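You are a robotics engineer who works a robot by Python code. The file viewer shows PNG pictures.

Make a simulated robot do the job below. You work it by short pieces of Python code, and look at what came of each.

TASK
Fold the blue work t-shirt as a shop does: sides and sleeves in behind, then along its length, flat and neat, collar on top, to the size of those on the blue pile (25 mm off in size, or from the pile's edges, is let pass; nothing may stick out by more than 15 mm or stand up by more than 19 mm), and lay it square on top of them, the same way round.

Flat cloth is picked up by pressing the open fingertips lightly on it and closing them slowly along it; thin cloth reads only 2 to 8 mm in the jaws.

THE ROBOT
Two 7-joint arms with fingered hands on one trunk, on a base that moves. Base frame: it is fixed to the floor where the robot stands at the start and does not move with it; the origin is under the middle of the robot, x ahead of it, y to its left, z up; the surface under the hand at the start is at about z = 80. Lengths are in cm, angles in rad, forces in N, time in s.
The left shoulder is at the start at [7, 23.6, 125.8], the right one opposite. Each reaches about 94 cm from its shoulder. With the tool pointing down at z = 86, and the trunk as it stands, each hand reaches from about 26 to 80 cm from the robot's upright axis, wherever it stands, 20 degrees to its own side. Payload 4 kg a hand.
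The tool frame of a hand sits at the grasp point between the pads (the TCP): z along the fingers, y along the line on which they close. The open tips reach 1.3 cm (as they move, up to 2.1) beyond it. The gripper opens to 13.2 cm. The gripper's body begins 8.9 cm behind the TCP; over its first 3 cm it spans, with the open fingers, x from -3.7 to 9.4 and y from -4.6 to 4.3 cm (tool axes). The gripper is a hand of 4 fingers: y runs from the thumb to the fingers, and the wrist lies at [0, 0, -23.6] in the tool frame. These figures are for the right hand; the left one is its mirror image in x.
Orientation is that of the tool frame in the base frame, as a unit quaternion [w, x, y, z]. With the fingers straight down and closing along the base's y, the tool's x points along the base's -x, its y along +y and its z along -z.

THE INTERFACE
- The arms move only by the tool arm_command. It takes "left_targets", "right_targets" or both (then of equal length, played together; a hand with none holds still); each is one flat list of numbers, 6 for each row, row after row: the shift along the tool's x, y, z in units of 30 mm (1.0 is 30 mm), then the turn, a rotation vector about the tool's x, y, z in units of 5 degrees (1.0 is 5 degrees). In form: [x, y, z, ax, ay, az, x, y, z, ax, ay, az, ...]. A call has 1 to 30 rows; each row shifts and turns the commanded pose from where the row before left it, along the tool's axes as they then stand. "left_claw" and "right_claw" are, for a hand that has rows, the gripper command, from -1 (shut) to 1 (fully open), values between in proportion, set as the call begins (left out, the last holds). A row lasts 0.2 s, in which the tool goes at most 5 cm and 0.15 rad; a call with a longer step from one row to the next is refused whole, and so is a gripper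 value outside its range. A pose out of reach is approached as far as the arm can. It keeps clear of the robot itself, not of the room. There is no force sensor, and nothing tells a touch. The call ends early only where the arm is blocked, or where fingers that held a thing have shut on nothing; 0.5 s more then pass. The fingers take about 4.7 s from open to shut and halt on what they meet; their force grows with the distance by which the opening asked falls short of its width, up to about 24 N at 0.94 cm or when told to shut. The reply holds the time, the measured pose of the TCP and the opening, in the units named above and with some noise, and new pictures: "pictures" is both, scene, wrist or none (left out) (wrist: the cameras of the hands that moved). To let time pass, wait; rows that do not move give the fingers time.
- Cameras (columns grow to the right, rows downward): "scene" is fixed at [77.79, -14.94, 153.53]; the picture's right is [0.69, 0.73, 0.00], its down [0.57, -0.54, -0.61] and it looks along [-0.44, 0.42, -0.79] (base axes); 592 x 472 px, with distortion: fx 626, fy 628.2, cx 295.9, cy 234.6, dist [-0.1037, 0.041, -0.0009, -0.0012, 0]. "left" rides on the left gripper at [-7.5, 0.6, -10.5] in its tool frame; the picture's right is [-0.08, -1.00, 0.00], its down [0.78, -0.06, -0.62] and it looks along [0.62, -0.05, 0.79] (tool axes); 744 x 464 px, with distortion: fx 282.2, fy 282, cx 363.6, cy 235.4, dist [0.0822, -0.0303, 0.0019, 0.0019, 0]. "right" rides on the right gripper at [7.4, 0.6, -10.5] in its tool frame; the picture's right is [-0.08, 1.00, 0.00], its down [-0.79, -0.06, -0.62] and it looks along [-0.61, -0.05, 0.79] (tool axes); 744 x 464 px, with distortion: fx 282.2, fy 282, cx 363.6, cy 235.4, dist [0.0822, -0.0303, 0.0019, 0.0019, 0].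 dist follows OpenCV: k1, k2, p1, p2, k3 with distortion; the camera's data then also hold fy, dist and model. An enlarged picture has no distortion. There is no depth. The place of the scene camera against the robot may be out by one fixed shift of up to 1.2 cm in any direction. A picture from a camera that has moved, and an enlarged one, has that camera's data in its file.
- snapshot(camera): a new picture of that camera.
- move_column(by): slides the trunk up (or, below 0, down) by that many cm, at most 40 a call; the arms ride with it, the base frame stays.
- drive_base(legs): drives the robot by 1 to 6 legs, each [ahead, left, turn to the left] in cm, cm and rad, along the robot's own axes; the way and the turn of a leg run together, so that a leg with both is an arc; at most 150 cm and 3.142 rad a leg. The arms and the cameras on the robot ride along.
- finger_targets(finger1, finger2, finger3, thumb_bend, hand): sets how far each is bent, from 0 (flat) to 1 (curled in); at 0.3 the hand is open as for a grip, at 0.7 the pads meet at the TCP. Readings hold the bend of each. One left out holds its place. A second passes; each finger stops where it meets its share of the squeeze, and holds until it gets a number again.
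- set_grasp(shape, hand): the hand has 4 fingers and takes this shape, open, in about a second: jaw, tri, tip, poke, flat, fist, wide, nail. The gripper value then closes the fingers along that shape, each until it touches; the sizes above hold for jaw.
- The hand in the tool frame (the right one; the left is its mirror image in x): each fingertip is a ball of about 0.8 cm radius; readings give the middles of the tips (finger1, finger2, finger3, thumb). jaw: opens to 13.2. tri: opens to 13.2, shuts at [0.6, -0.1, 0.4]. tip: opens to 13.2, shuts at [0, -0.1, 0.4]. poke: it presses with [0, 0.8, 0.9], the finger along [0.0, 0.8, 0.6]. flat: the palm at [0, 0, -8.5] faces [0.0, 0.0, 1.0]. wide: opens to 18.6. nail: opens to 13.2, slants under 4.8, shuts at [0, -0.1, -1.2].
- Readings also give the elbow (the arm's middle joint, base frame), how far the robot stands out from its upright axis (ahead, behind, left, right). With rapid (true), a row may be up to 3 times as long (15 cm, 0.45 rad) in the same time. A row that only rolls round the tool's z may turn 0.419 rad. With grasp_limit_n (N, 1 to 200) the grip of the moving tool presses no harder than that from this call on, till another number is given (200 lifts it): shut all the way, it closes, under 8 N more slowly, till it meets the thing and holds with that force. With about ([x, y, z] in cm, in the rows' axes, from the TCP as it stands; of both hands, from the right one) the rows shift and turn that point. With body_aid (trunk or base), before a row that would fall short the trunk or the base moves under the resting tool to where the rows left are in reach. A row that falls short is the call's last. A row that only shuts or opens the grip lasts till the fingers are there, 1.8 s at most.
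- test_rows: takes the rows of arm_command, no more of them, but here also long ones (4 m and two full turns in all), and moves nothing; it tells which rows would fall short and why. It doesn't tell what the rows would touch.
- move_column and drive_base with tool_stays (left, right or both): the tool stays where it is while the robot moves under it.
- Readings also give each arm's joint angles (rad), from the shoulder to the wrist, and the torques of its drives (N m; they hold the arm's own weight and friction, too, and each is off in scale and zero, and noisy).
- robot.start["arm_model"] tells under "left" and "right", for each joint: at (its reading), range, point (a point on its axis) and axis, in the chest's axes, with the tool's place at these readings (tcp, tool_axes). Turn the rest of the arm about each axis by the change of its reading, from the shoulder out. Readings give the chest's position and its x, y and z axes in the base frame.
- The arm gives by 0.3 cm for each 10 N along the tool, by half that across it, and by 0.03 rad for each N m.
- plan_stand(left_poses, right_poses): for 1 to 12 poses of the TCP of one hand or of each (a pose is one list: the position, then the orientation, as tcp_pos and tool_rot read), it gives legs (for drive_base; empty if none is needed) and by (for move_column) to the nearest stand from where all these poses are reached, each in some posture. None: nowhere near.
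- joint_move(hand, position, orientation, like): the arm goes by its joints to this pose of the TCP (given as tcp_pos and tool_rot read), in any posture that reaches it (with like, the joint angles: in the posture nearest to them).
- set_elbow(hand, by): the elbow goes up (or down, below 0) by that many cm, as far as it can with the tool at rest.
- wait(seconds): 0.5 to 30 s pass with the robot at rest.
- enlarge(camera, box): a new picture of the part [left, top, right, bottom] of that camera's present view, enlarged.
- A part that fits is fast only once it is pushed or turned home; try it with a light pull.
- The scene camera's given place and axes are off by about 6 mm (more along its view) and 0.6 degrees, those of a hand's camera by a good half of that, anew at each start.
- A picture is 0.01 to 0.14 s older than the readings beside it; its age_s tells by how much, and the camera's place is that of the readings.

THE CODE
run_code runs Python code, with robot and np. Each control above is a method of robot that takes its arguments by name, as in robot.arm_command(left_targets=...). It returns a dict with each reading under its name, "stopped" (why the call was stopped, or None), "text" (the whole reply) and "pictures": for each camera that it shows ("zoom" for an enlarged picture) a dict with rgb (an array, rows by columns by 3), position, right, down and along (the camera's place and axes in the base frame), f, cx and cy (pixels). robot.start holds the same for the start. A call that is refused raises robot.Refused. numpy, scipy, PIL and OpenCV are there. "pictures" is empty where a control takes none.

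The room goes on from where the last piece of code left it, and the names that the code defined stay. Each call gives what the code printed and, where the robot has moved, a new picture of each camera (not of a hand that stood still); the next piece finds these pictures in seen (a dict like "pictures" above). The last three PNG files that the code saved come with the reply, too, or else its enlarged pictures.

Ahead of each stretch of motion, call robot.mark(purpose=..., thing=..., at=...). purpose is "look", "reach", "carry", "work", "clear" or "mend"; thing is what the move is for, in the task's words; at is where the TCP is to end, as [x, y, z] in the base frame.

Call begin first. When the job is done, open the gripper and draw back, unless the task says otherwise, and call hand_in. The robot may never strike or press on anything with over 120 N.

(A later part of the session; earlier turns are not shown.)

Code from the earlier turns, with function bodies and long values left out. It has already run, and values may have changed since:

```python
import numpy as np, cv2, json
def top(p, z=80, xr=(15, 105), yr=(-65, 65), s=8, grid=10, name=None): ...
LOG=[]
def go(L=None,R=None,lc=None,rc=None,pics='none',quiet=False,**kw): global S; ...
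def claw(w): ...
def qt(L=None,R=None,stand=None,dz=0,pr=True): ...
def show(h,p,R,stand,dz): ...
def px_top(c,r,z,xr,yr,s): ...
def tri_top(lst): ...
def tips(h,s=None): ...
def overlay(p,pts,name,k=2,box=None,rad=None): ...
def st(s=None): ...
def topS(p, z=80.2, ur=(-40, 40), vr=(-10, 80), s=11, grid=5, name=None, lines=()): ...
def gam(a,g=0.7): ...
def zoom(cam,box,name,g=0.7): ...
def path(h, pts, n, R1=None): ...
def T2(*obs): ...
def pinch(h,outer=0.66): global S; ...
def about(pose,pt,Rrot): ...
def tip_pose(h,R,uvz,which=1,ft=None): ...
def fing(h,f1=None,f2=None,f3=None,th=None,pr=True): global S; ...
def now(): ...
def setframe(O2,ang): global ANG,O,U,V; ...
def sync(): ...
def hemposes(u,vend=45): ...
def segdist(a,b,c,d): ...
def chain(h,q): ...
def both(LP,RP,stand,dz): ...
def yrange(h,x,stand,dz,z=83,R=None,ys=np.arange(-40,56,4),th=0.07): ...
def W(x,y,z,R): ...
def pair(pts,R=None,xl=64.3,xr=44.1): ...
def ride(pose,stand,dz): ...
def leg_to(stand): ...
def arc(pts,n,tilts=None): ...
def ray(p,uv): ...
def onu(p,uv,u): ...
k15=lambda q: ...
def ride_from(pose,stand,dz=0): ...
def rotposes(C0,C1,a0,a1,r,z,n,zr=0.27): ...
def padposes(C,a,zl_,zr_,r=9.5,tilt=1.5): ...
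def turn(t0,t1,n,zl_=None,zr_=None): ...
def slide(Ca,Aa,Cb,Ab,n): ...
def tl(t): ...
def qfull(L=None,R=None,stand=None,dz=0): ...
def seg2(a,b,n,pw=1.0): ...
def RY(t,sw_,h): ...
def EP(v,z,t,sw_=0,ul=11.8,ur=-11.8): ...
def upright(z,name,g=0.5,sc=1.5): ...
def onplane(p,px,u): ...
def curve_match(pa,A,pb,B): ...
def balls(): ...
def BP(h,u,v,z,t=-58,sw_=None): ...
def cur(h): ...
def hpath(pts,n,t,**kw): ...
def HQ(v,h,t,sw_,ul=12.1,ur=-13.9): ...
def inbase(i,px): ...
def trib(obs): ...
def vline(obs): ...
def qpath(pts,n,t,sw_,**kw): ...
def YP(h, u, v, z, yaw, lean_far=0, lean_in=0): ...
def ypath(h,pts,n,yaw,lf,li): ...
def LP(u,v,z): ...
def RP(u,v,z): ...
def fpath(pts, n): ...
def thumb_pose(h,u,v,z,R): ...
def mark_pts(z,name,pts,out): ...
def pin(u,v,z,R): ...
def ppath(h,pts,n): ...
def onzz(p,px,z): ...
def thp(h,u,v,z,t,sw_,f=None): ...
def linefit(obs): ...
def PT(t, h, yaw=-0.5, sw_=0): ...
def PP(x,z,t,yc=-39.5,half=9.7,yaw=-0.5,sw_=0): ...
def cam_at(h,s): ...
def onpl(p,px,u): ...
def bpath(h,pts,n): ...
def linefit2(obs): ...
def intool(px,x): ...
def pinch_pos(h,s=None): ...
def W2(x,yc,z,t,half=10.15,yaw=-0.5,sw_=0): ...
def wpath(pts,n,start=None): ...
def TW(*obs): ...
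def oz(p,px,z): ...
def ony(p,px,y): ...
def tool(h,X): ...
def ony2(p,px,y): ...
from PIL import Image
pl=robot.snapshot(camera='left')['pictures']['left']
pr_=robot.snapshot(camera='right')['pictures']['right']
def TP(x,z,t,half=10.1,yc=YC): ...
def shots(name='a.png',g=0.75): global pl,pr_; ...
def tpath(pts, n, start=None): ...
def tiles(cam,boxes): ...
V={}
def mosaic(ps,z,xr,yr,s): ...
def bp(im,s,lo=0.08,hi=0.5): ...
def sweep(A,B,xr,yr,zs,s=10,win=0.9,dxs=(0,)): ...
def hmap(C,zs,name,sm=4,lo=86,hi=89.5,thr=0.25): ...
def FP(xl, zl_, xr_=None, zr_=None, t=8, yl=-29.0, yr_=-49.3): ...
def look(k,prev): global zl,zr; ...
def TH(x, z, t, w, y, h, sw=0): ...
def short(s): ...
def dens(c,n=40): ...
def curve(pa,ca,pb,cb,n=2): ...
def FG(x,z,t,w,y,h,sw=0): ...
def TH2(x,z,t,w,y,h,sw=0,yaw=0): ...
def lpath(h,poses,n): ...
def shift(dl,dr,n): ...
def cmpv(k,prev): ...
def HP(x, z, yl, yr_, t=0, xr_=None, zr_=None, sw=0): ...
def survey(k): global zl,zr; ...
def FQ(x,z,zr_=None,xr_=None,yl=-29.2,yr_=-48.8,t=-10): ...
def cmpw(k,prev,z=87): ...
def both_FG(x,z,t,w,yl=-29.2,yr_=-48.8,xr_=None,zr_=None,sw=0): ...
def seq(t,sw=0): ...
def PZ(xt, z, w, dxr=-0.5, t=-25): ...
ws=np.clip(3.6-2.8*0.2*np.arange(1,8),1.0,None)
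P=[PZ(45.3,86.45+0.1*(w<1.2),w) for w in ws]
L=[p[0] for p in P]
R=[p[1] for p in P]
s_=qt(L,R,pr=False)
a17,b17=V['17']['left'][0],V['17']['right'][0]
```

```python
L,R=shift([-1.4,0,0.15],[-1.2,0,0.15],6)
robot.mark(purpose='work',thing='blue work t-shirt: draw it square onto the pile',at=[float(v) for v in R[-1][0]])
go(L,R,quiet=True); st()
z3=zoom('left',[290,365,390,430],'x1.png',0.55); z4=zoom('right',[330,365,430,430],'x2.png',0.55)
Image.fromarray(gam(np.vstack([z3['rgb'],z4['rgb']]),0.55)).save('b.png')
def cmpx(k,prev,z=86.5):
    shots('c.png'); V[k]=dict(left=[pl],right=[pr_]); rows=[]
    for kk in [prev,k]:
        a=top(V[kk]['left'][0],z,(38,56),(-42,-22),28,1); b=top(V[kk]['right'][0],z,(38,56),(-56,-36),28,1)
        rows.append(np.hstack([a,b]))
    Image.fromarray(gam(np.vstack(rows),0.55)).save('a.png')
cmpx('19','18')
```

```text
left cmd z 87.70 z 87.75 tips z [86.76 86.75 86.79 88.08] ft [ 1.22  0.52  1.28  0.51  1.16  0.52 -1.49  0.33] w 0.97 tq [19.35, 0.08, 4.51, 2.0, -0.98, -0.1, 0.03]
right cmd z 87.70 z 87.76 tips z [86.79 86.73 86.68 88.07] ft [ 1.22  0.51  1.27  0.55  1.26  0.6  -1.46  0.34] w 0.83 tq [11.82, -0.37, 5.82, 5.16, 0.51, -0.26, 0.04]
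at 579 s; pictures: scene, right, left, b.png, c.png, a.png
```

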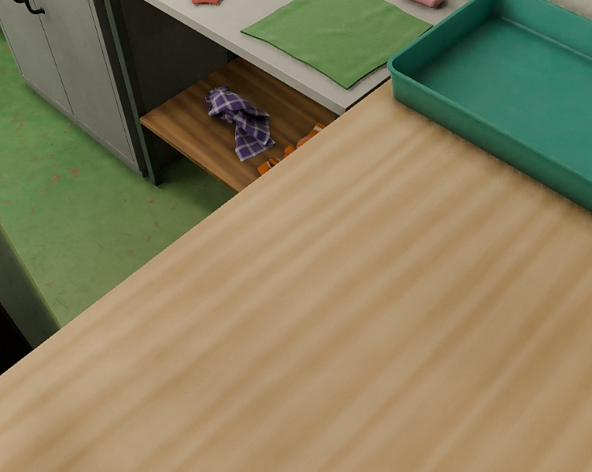

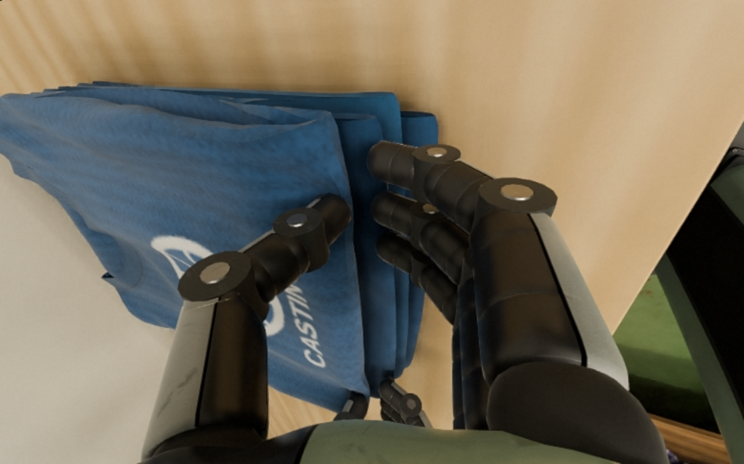

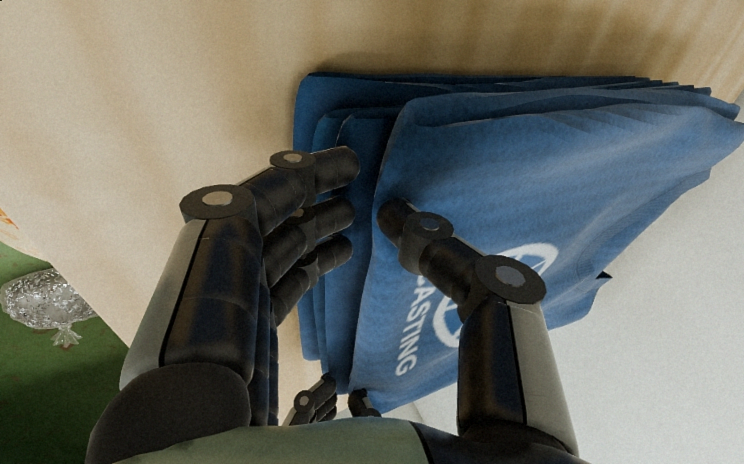

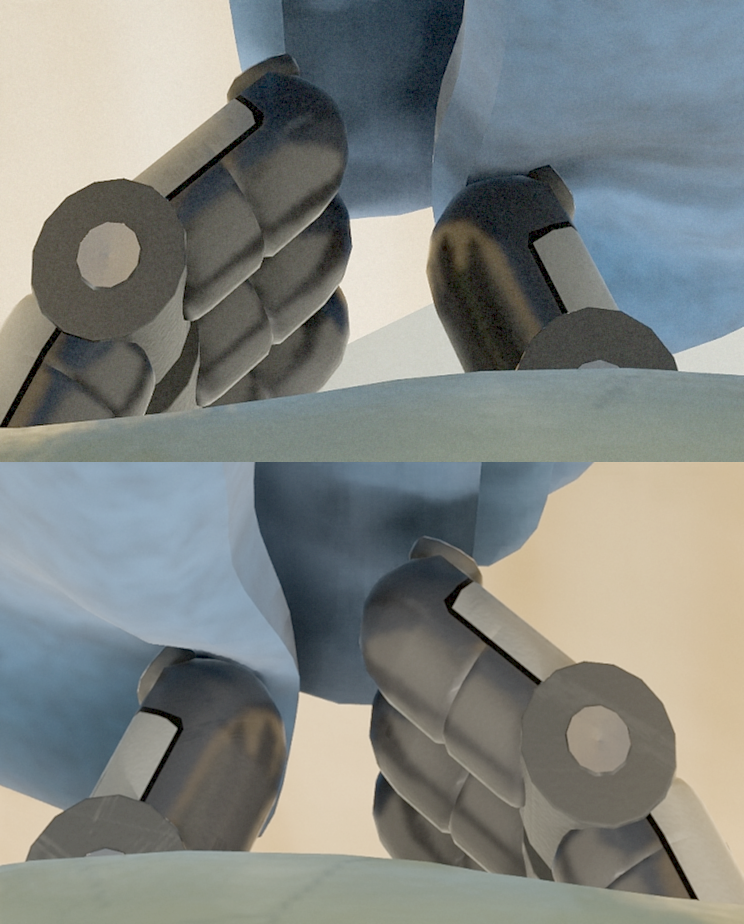

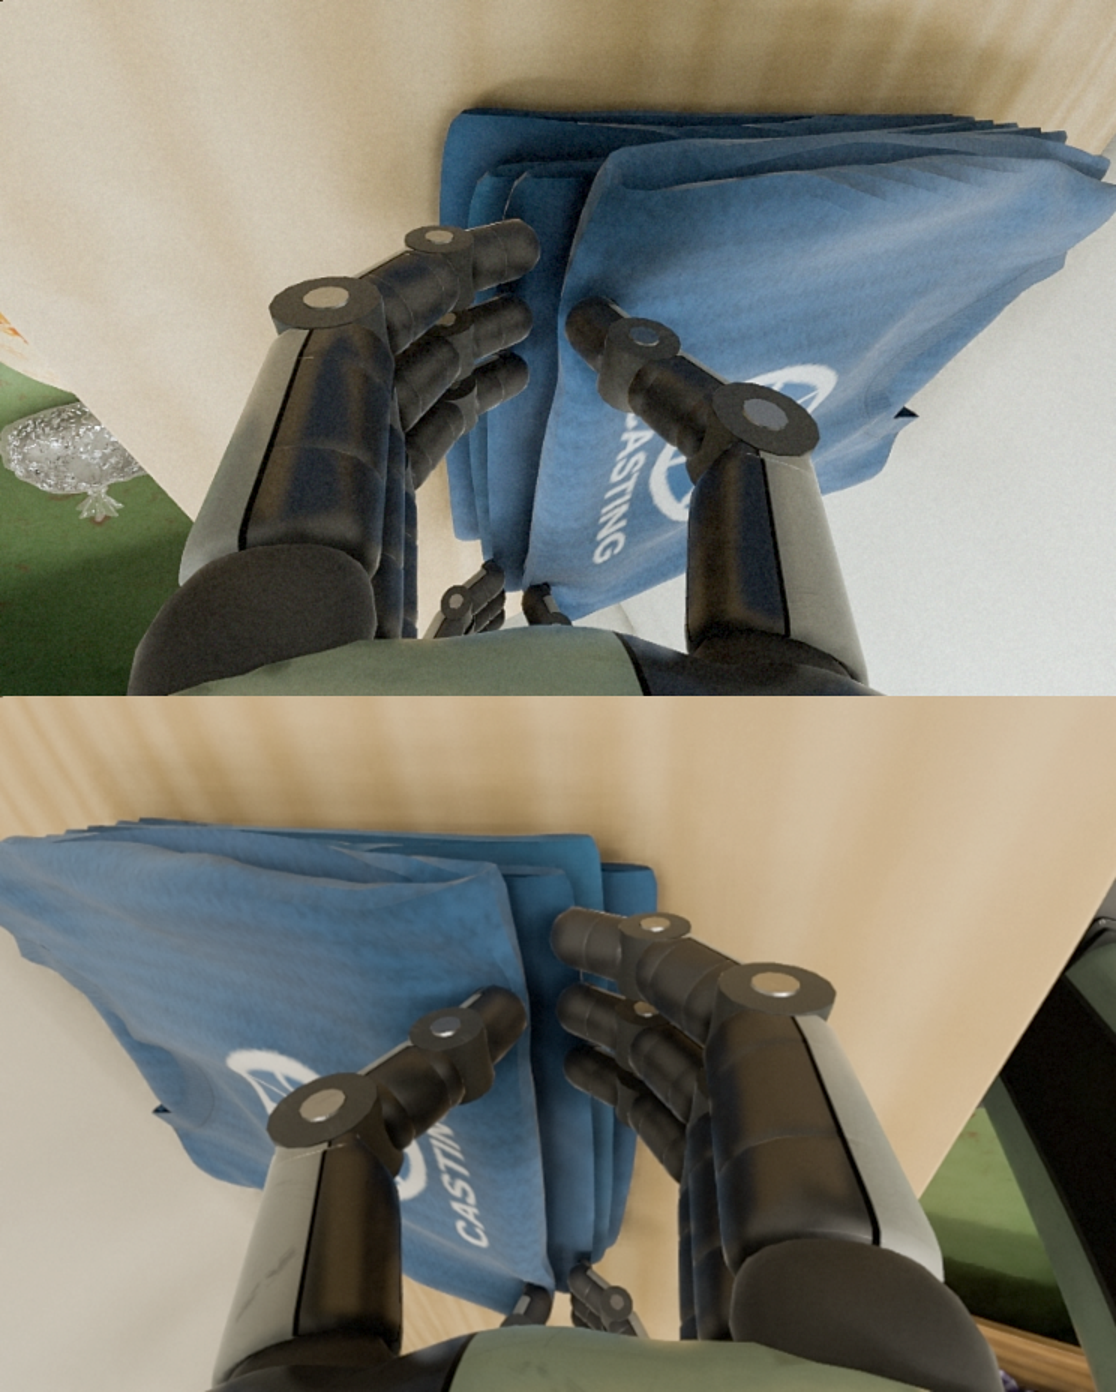

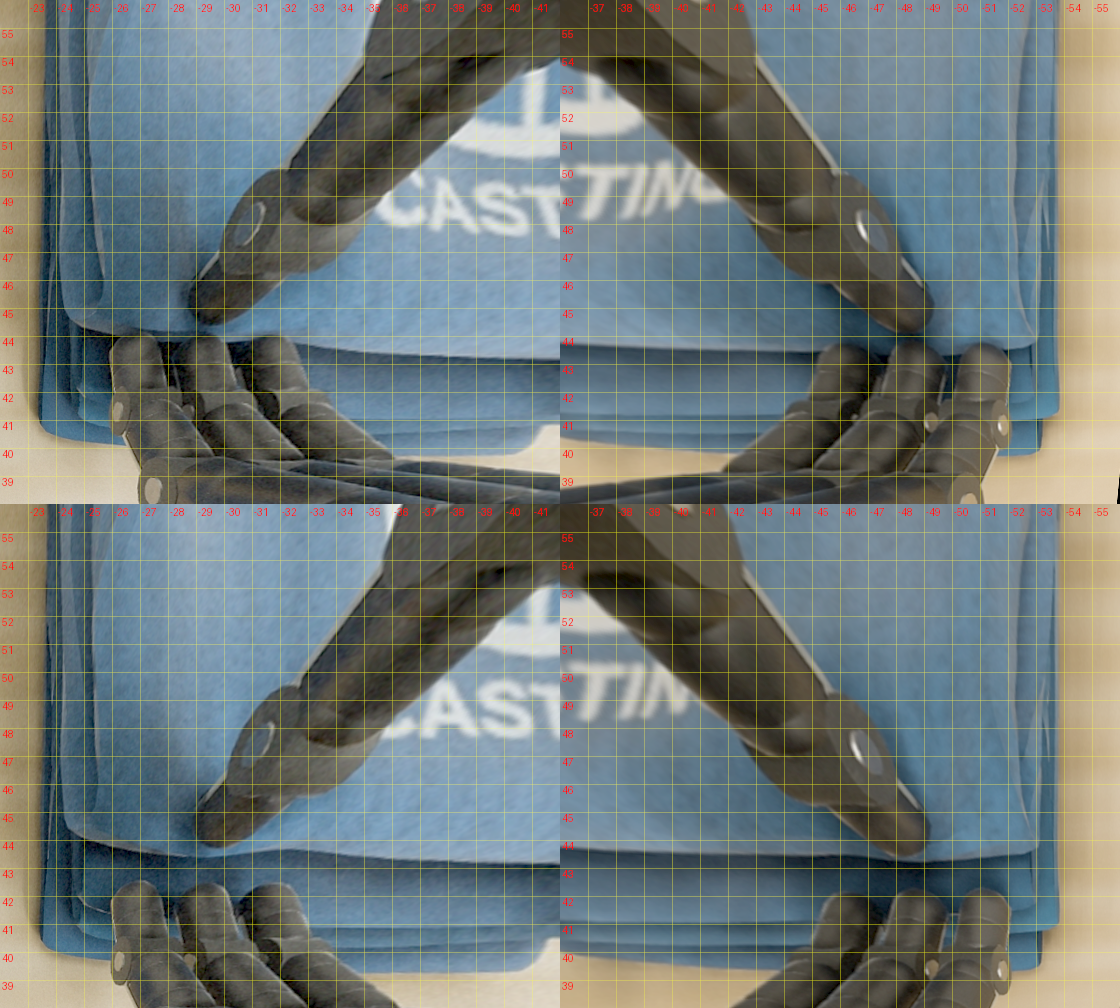

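```python
def PP(xt,zt,zf,w,h,y):
    # thumb centre at (xt,zt), finger centre at height zf, opening w: the tilt follows
    v=np.array([w+1.75,0.12]); t=-(np.degrees(np.arcsin((zt-zf)/np.linalg.norm(v)))-np.degrees(np.arctan2(v[1],v[0])))
    return TH(xt,zt,t,w,y,h,0)
def PP2(w,dz=0,dx=0,lift=0): return [PP(47.6+dx,87.35+dz+lift,86.5+lift,w,'left',-29.2),PP(47.2+dx,87.6+dz+lift,86.75+lift,w,'right',-48.8)]
L,R=shift([0,0,4.2],[0,0,4.2],5)
robot.mark(purpose='mend',thing='blue work t-shirt: fold end',at=[float(v) for v in R[-1][0]])
go(L,R,quiet=True)
for h in ['left','right']:
    S=robot.set_grasp(shape='tip',hand=h); LOG.append(S)
print(S['left_fingertips'],S['right_fingertips'],S['time_s']); print(tips('left').round(1))
shots()
a=top(pl,86.8,(36,56),(-56,-22),30,1); b=top(pr_,86.8,(36,56),(-56,-22),30,1)
Image.fromarray(gam(np.vstack([a,b]),0.6)).save('b.png')
```

```text
[[-2.29, 10.02, -0.98], [-0.02, 7.4, 0.52], [2.27, 10.18, -1.21], [0.03, -7.51, 0.41]] [[2.31, 9.41, -0.48], [0.09, 7.28, 0.56], [-2.23, 9.44, -0.67], [0.03, -7.22, 0.51]] 582.1
[[ 32.9 -26.8  88.5]
 [ 35.9 -29.   88.3]
 [ 32.7 -31.3  88.7]
 [ 49.4 -29.1  94.7]]
at 582 s; pictures: scene, right, left, a.png, b.png
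```

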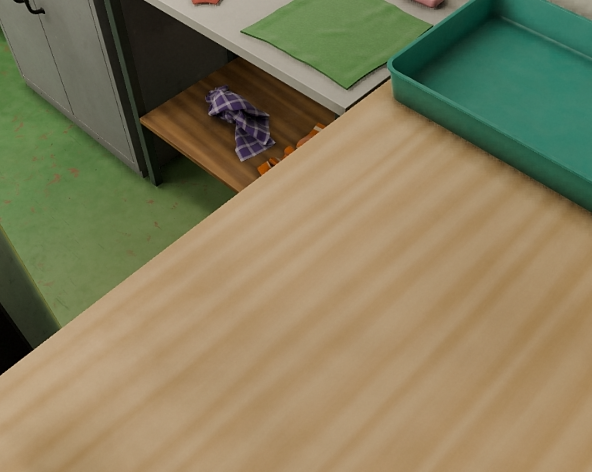

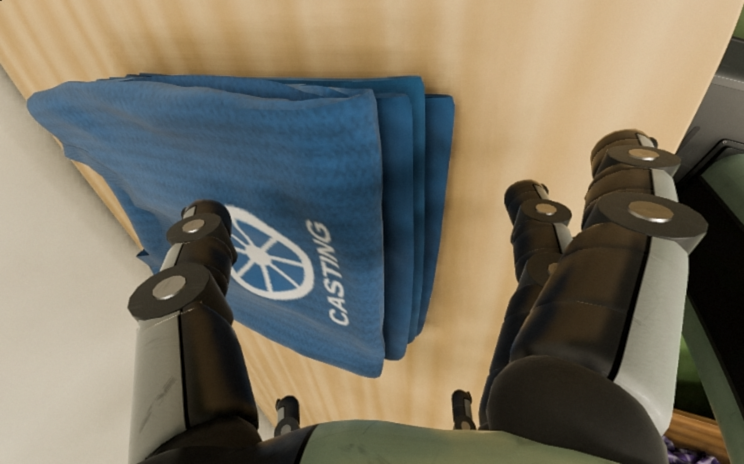

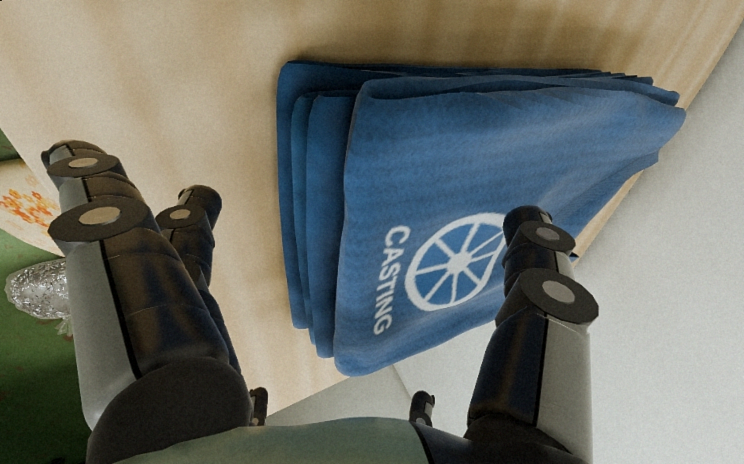

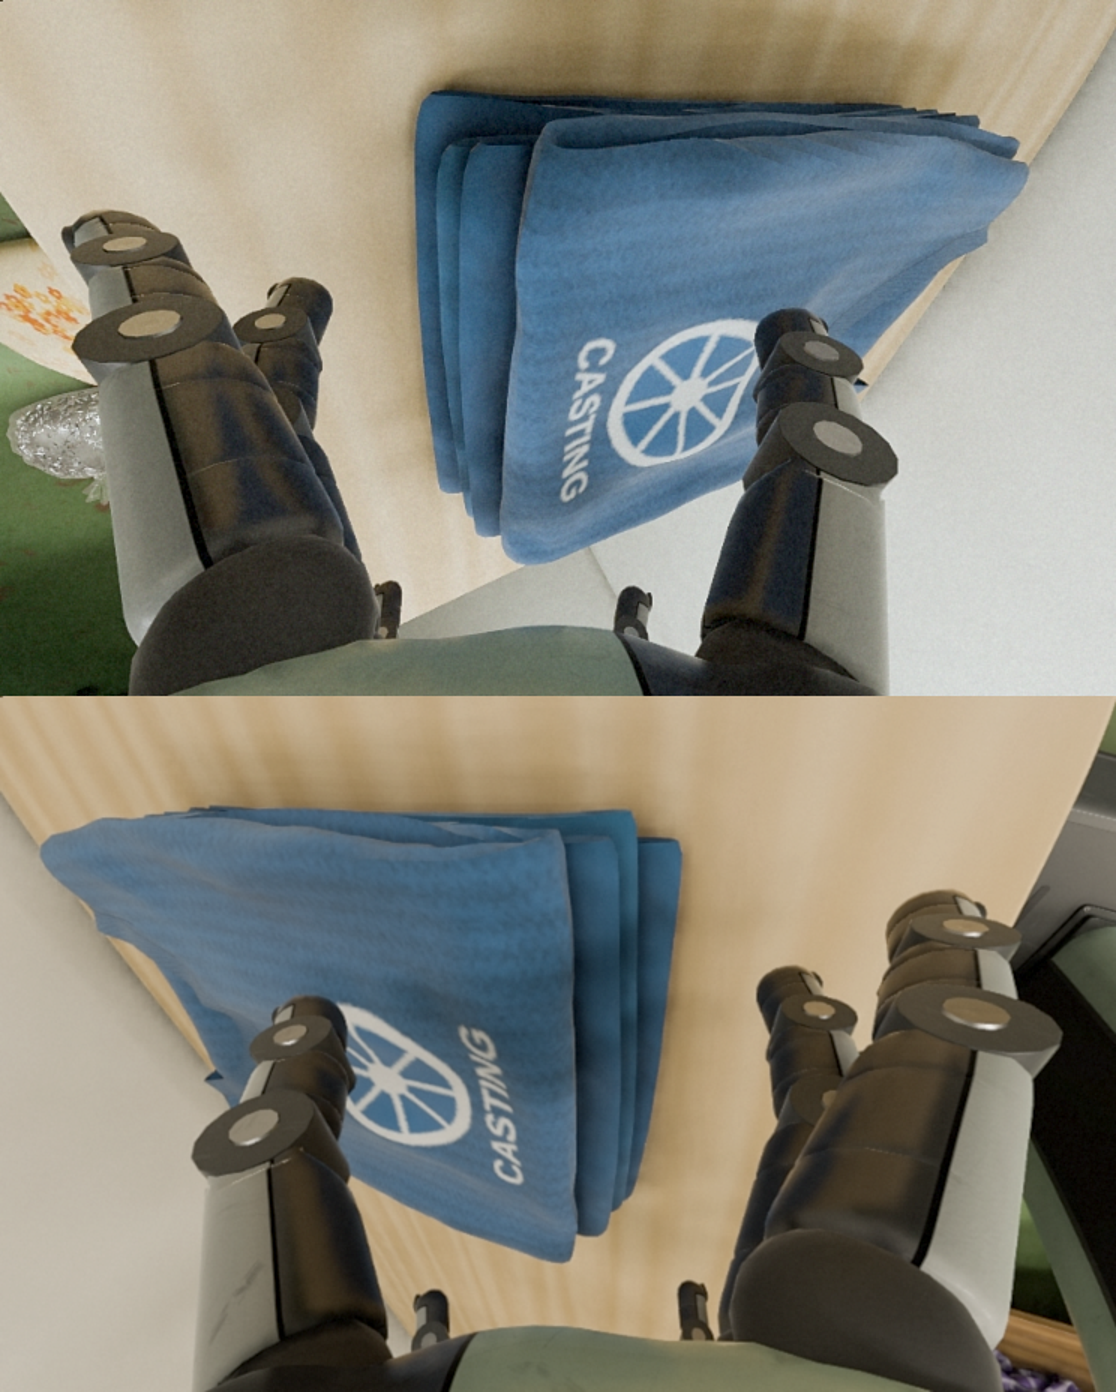

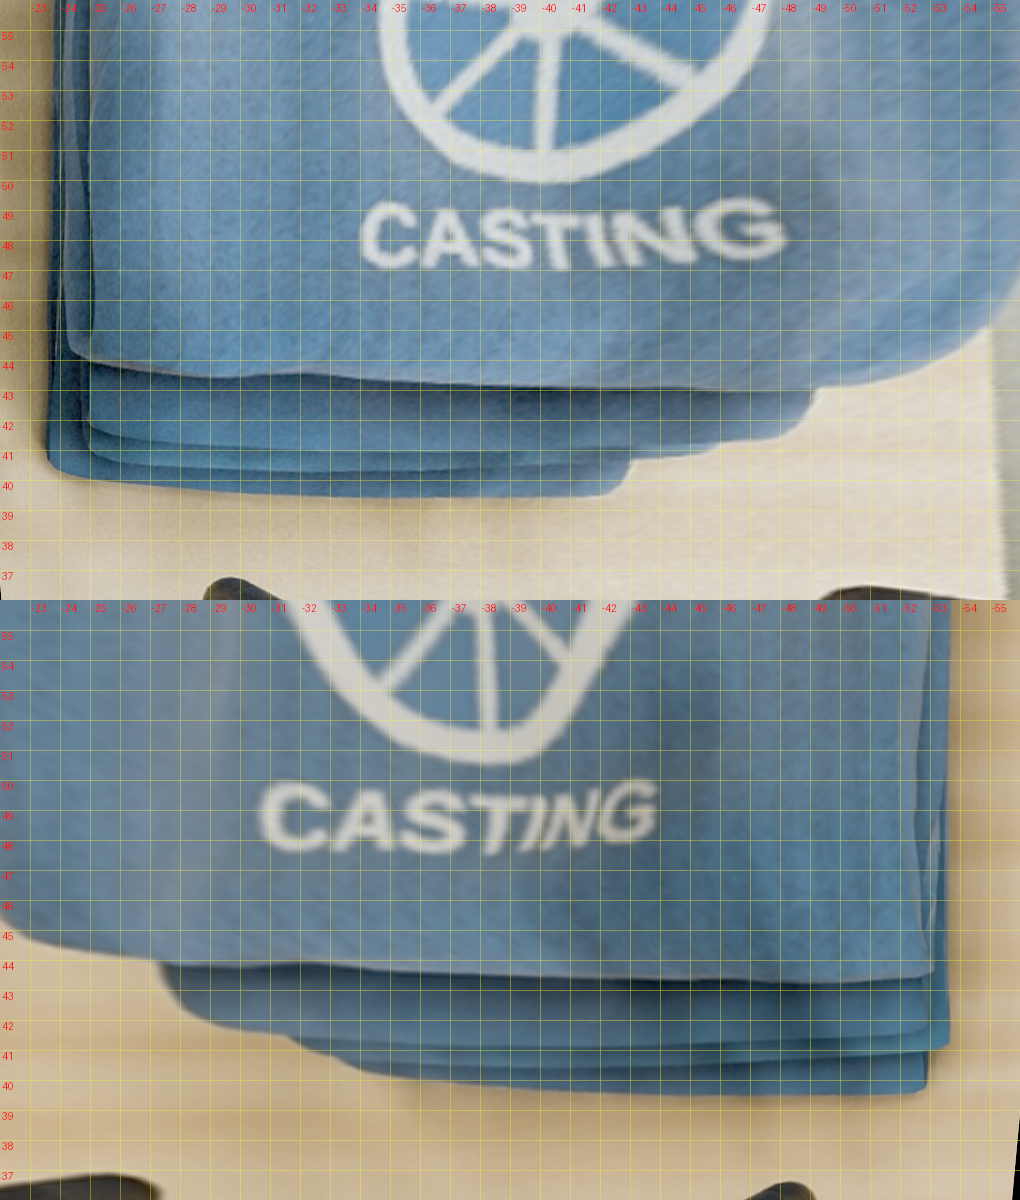

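```python
V['20']=dict(left=[pl],right=[pr_])
print('top pile L',[oz(pl,q,84.6) for q in [(470,160),(462,250),(463,380)]],'R',[oz(pr_,q,84.6) for q in [(617,860-696),(619,950-696),(614,1100-696)]])
print('2nd L',[oz(pl,q,82.6) for q in [(441,170),(438,250),(445,380)]],'R',[oz(pr_,q,82.6) for q in [(636,840-696),(637,950-696),(630,1100-696)]])
print('mine L',[oz(pl,q,86.8) for q in [(538,145),(517,250),(511,380)]],'R',[oz(pr_,q,86.8) for q in [(564,850-696),(574,950-696),(576,1100-696)]])
def FF(x,z,t=-15,w=13.2): return both_FG(x,z,t,w,xr_=x-0.1,zr_=z+0.15)
L,R=tpath([FF(40.3,89.3,-19),FF(41.9,88.3),FF(42.05,86.35)],10)
s_=qt(L,R,pr=False); print(short(s_))
if 'every row' in s_:
    robot.mark(purpose='mend',thing='top shirt of the blue pile',at=[float(v) for v in R[-1][0]])
    go(L,R,quiet=True); st(); print(tips('left').round(1),tips('right').round(1))
    z3=zoom('left',[220,340,330,430],'x1.png',0.55); z4=zoom('right',[410,340,520,430],'x2.png',0.55)
    Image.fromarray(gam(np.vstack([z3['rgb'],z4['rgb']]),0.55)).save('b.png')
    shots()
```

```text
top pile L [[42.38, -25.98, 84.6], [41.9, -29.47, 84.6], [41.61, -36.72, 84.6]] R [[42.25, -51.65, 84.6], [42.04, -48.06, 84.6], [42.06, -39.0, 84.6]]
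2nd L [[41.74, -26.86, 82.6], [41.31, -30.3, 82.6], [41.07, -38.23, 82.6]] R [[42.1, -51.87, 82.6], [41.76, -47.18, 82.6], [41.64, -37.28, 82.6]]
mine L [[44.11, -25.01, 86.8], [43.48, -28.68, 86.8], [43.42, -35.42, 86.8]] R [[43.43, -52.51, 86.8], [43.2, -48.93, 86.8], [43.41, -40.58, 86.8]]
every row is in reach
left cmd z 88.75 z 88.79 tips z [87.14 86.37 87.31 90.34] ft [10.02 -0.98  7.4   0.52 10.18 -1.21 -7.51  0.41] w 13.19 tq [23.01, 0.6, 4.93, 1.19, -0.4, -0.23, 0.08]
right cmd z 88.90 z 88.95 tips z [87.55 86.68 87.49 90.62] ft [10.22 -1.23  7.31  0.43 10.25 -1.19 -7.6   0.27] w 13.16 tq [15.66, -0.85, 7.7, 3.37, 0.41, -0.21, 0.01]
[[ 39.2 -26.7  87.1]
 [ 42.1 -29.   86.4]
 [ 39.  -31.3  87.3]
 [ 56.5 -29.1  90.3]] [[ 38.8 -51.   87.5]
 [ 42.  -48.8  86.7]
 [ 38.7 -46.3  87.5]
 [ 56.4 -48.7  90.6]]
at 585 s; pictures: scene, right, left, x2.png, b.png, a.png
```

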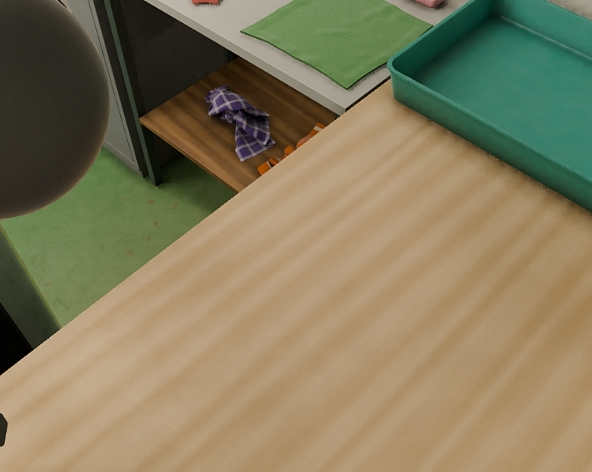

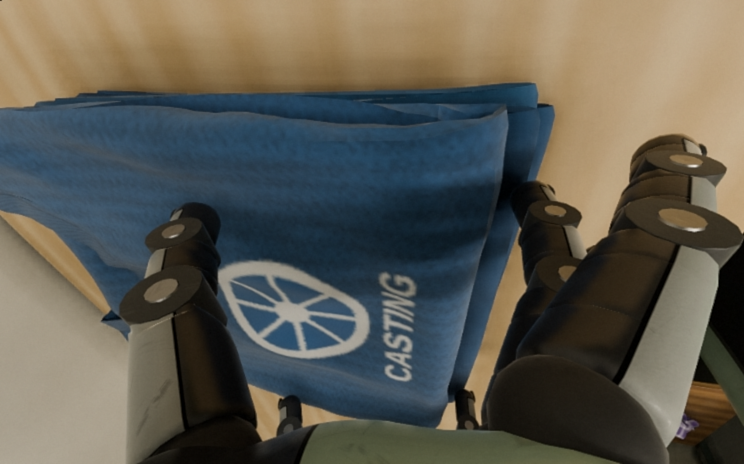

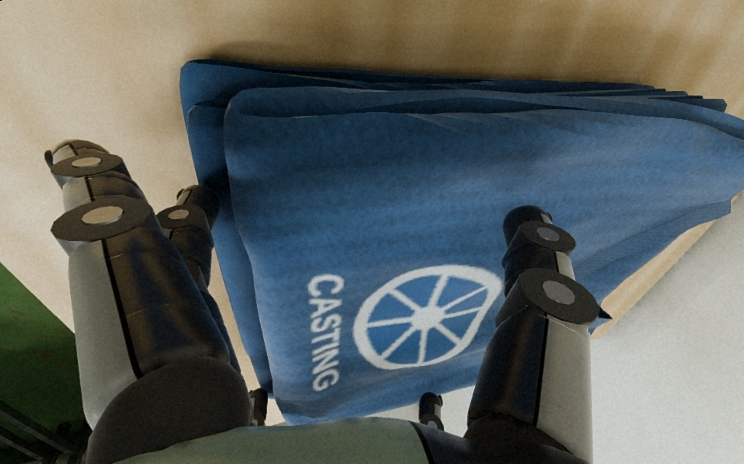

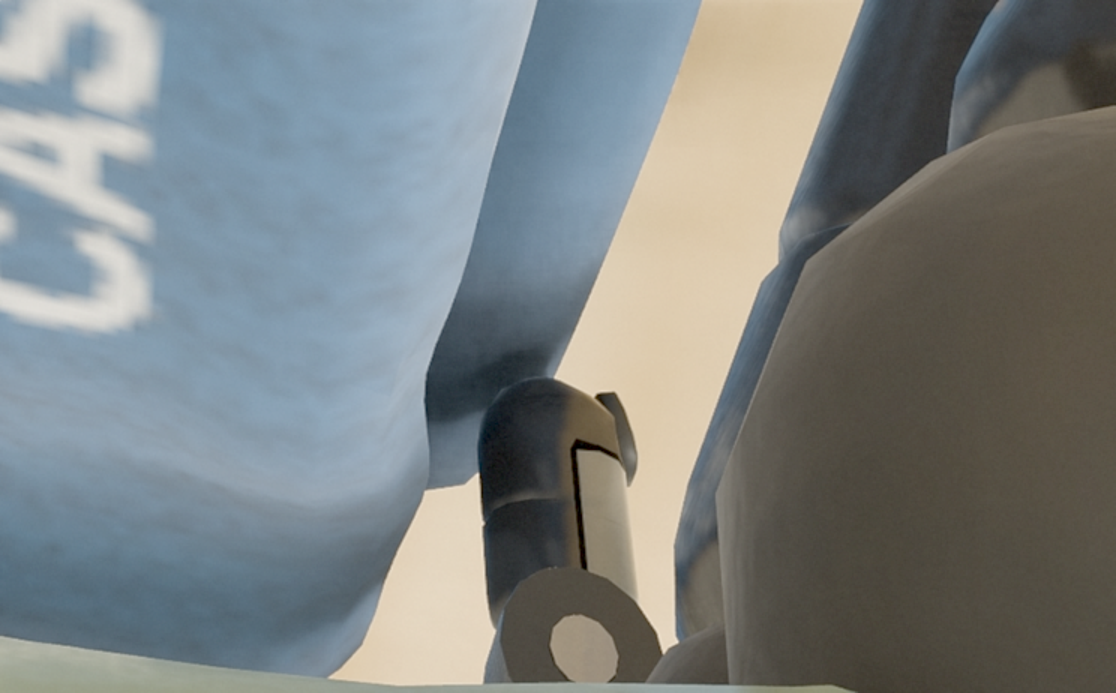

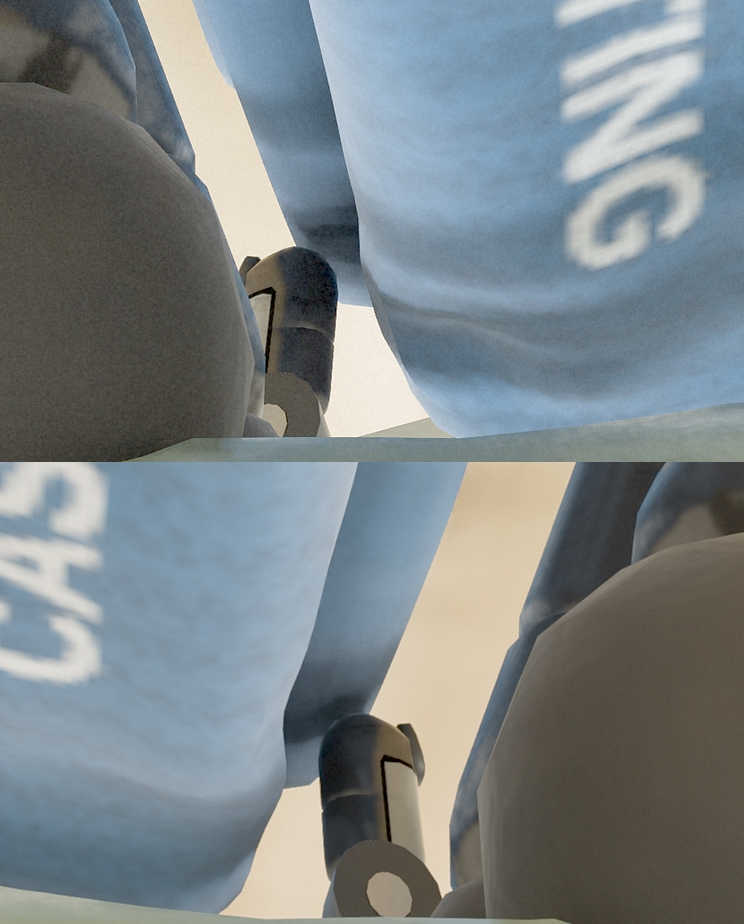

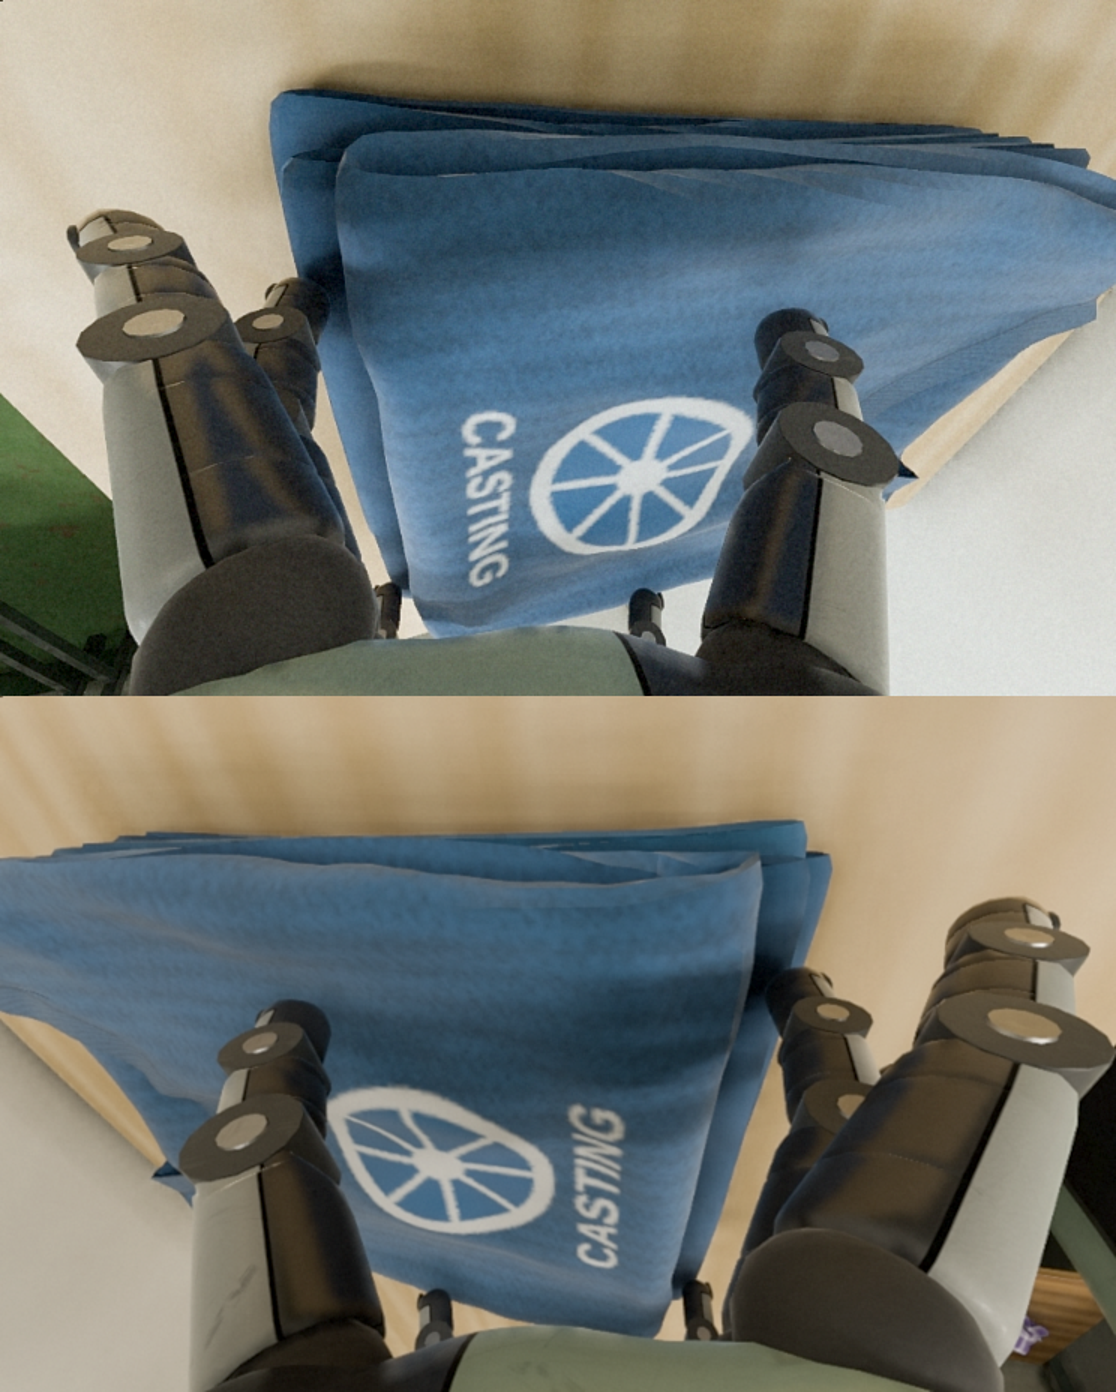

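```python
print('2nd before L',oz(a17,(430,185),82.6),'R',oz(b17,(653,830-696),82.6))
V['21']=dict(left=[pl],right=[pr_])
L,R=tpath([FF(42.5,86.35),FF(42.6,86.0)],4)
go(L,R,quiet=True); st(); print(tips('left').round(2)[1],tips('right').round(2)[1])
z3=zoom('left',[220,340,330,430],'x1.png',0.55); z4=zoom('right',[410,340,520,430],'x2.png',0.55)
Image.fromarray(gam(np.vstack([z3['rgb'],z4['rgb']]),0.55)).save('b.png')
shots()
```

```text
2nd before L [41.16, -27.4, 82.6] R [41.68, -52.28, 82.6]
left cmd z 88.40 z 88.52 tips z [86.88 86.11 87.06 90.06] ft [10.02 -0.98  7.4   0.52 10.18 -1.21 -7.51  0.41] w 13.16 tq [22.46, -0.47, 4.93, 1.24, -0.61, -0.17, 0.05]
right cmd z 88.55 z 88.69 tips z [87.33 86.45 87.28 90.33] ft [10.22 -1.23  7.31  0.43 10.25 -1.19 -7.6   0.27] w 13.1 tq [15.3, -1.3, 7.54, 3.09, 0.49, -0.47, 0.02]
[ 42.58 -29.04  86.11] [ 42.49 -48.84  86.45]
at 588 s; pictures: scene, right, left, x2.png, b.png, a.png
```

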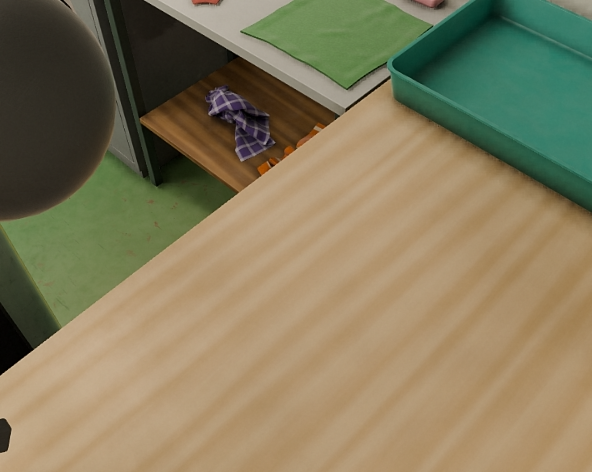

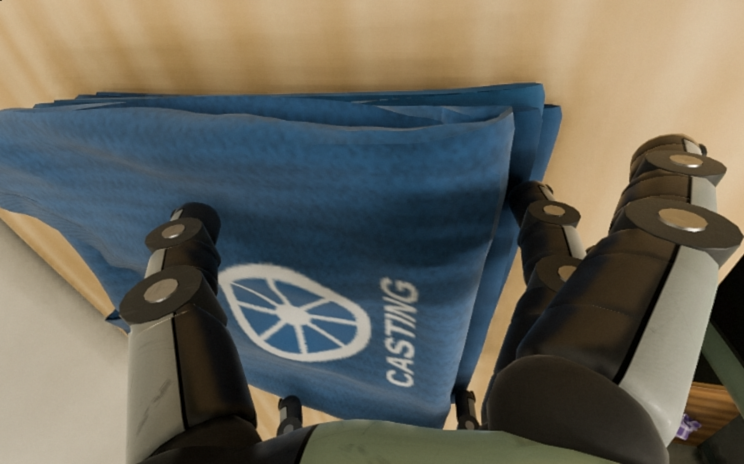

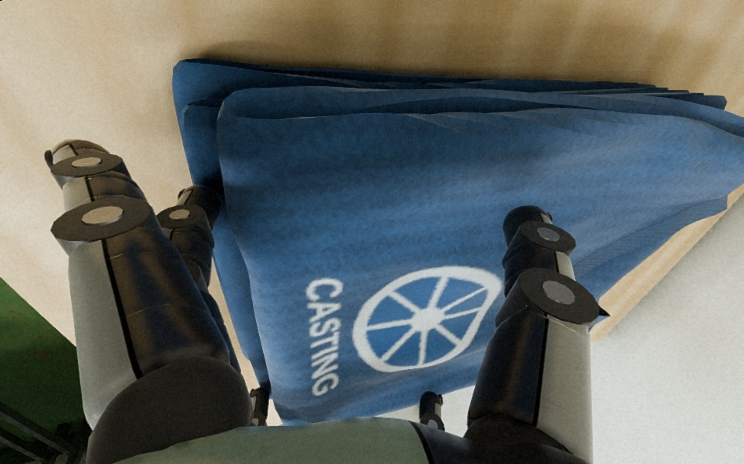

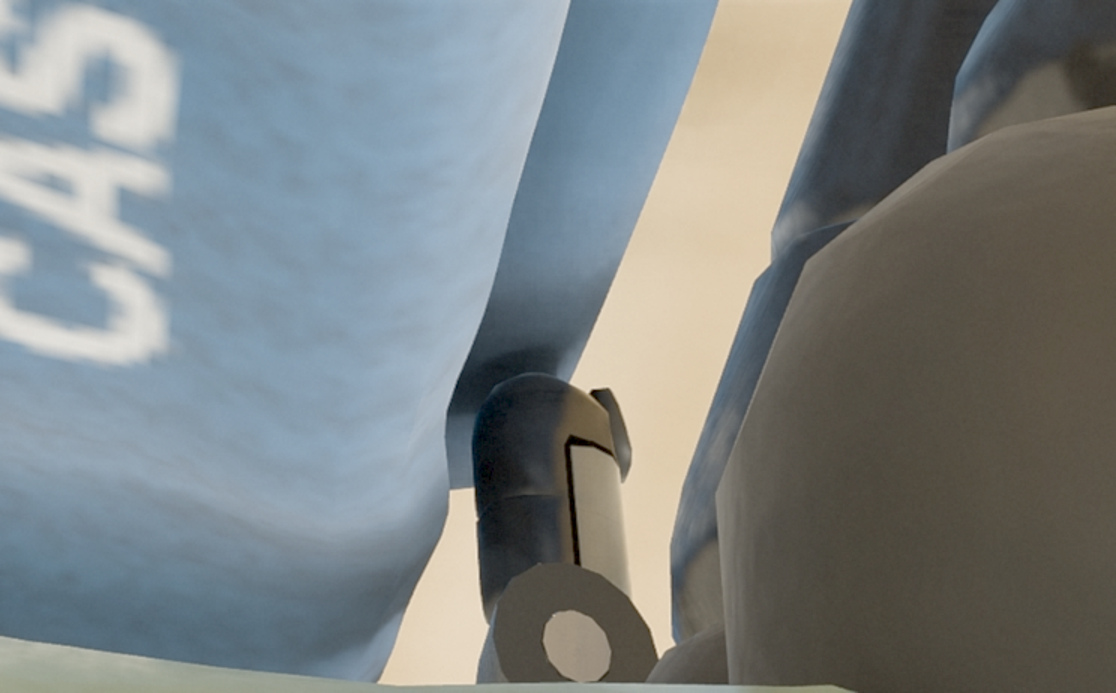

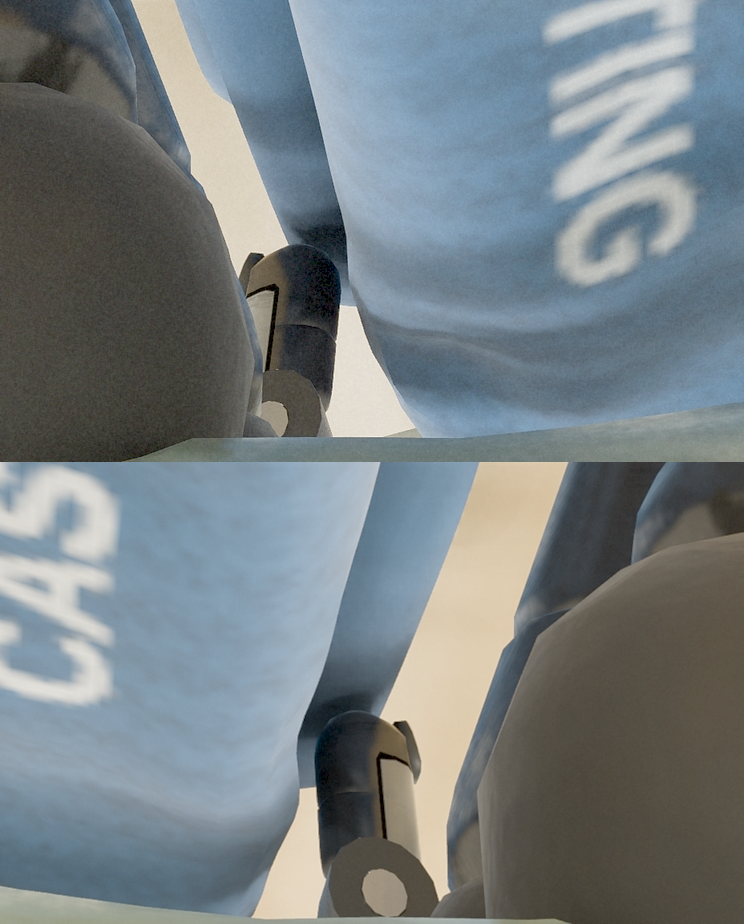

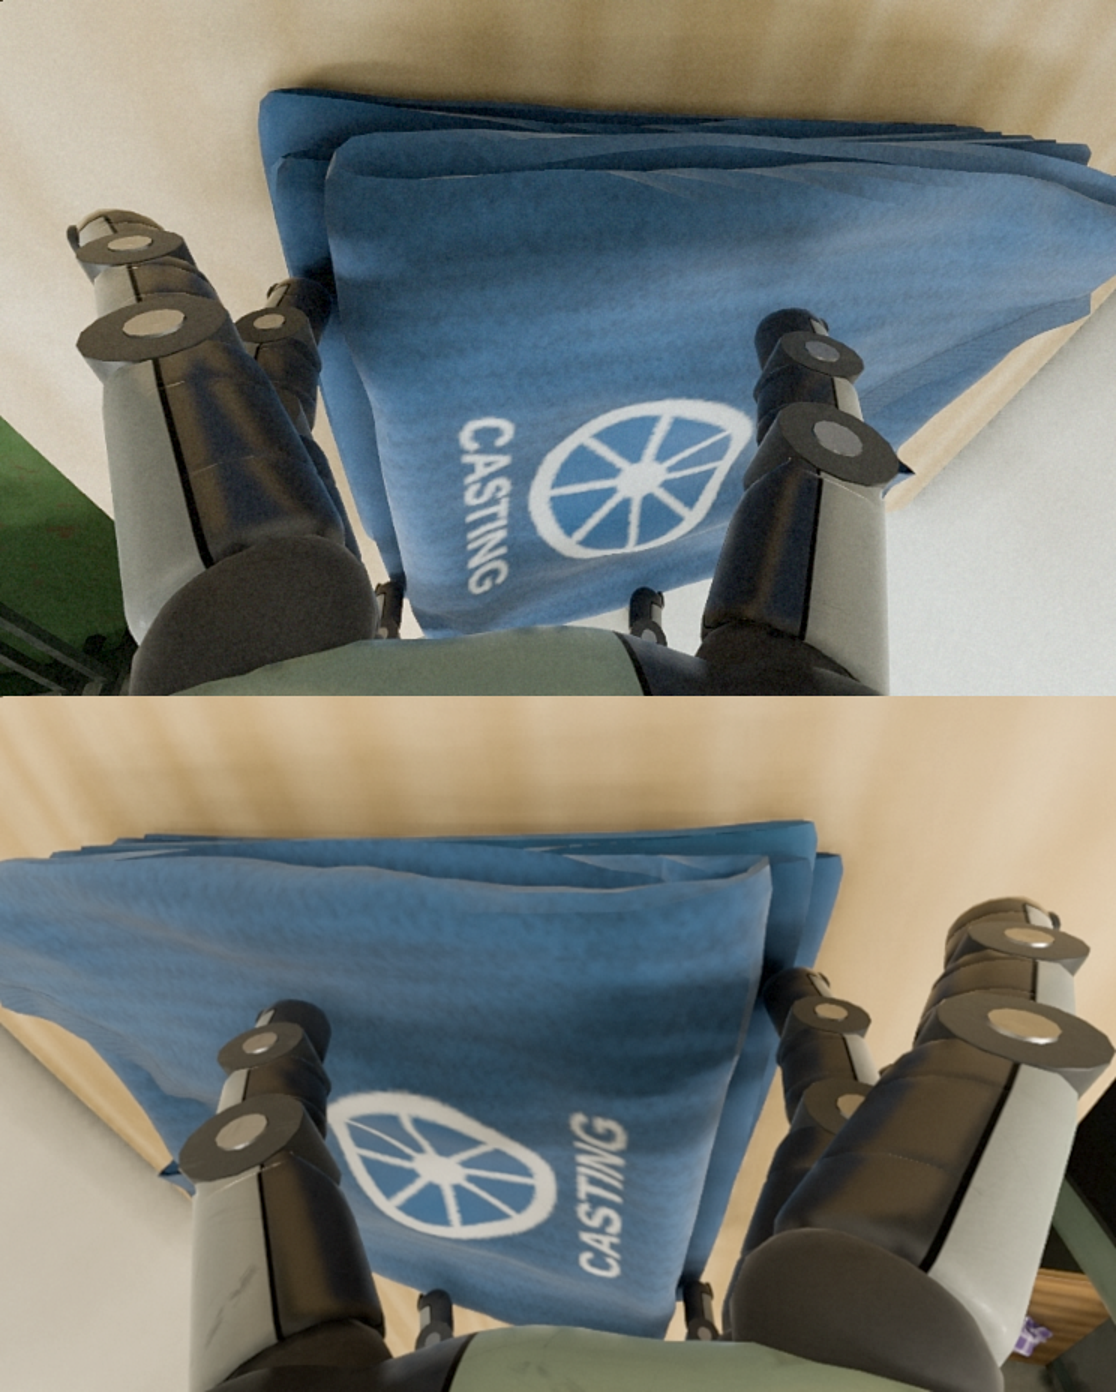

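```python
V['22']=dict(left=[pl],right=[pr_])
P=[FF(x,z) for x,z in [(42.55,85.92),(42.35,85.9),(42.05,85.9),(41.75,85.9),(41.45,85.9),(41.3,85.9)]]
L=[p[0] for p in P]; R=[p[1] for p in P]
go(L,R,quiet=True); st(); print(tips('left').round(2)[1],tips('right').round(2)[1])
shots('c.png'); V['23']=dict(left=[pl],right=[pr_]); rows=[]
for kk in ['21','22','23']:
    a=top(V[kk]['left'][0],84.7,(37,48),(-38,-22),34,1); b=top(V[kk]['right'][0],84.7,(37,48),(-56,-40),34,1)
    rows.append(np.hstack([a,b]))
Image.fromarray(gam(np.vstack(rows),0.55)).save('a.png')
```

```text
left cmd z 88.30 z 88.28 tips z [86.61 85.85 86.79 89.84] ft [10.02 -0.98  7.4   0.52 10.18 -1.21 -7.51  0.41] w 13.19 tq [23.02, 0.52, 5.09, 1.57, -0.35, -0.18, -0.02]
right cmd z 88.45 z 88.51 tips z [87.09 86.23 87.04 90.19] ft [10.22 -1.23  7.31  0.43 10.25 -1.19 -7.6   0.27] w 13.16 tq [15.41, -1.81, 7.71, 3.07, 0.22, -0.16, 0.09]
[ 41.34 -29.03  85.85] [ 41.24 -48.9   86.23]
at 592 s; pictures: scene, right, left, c.png, a.png
```

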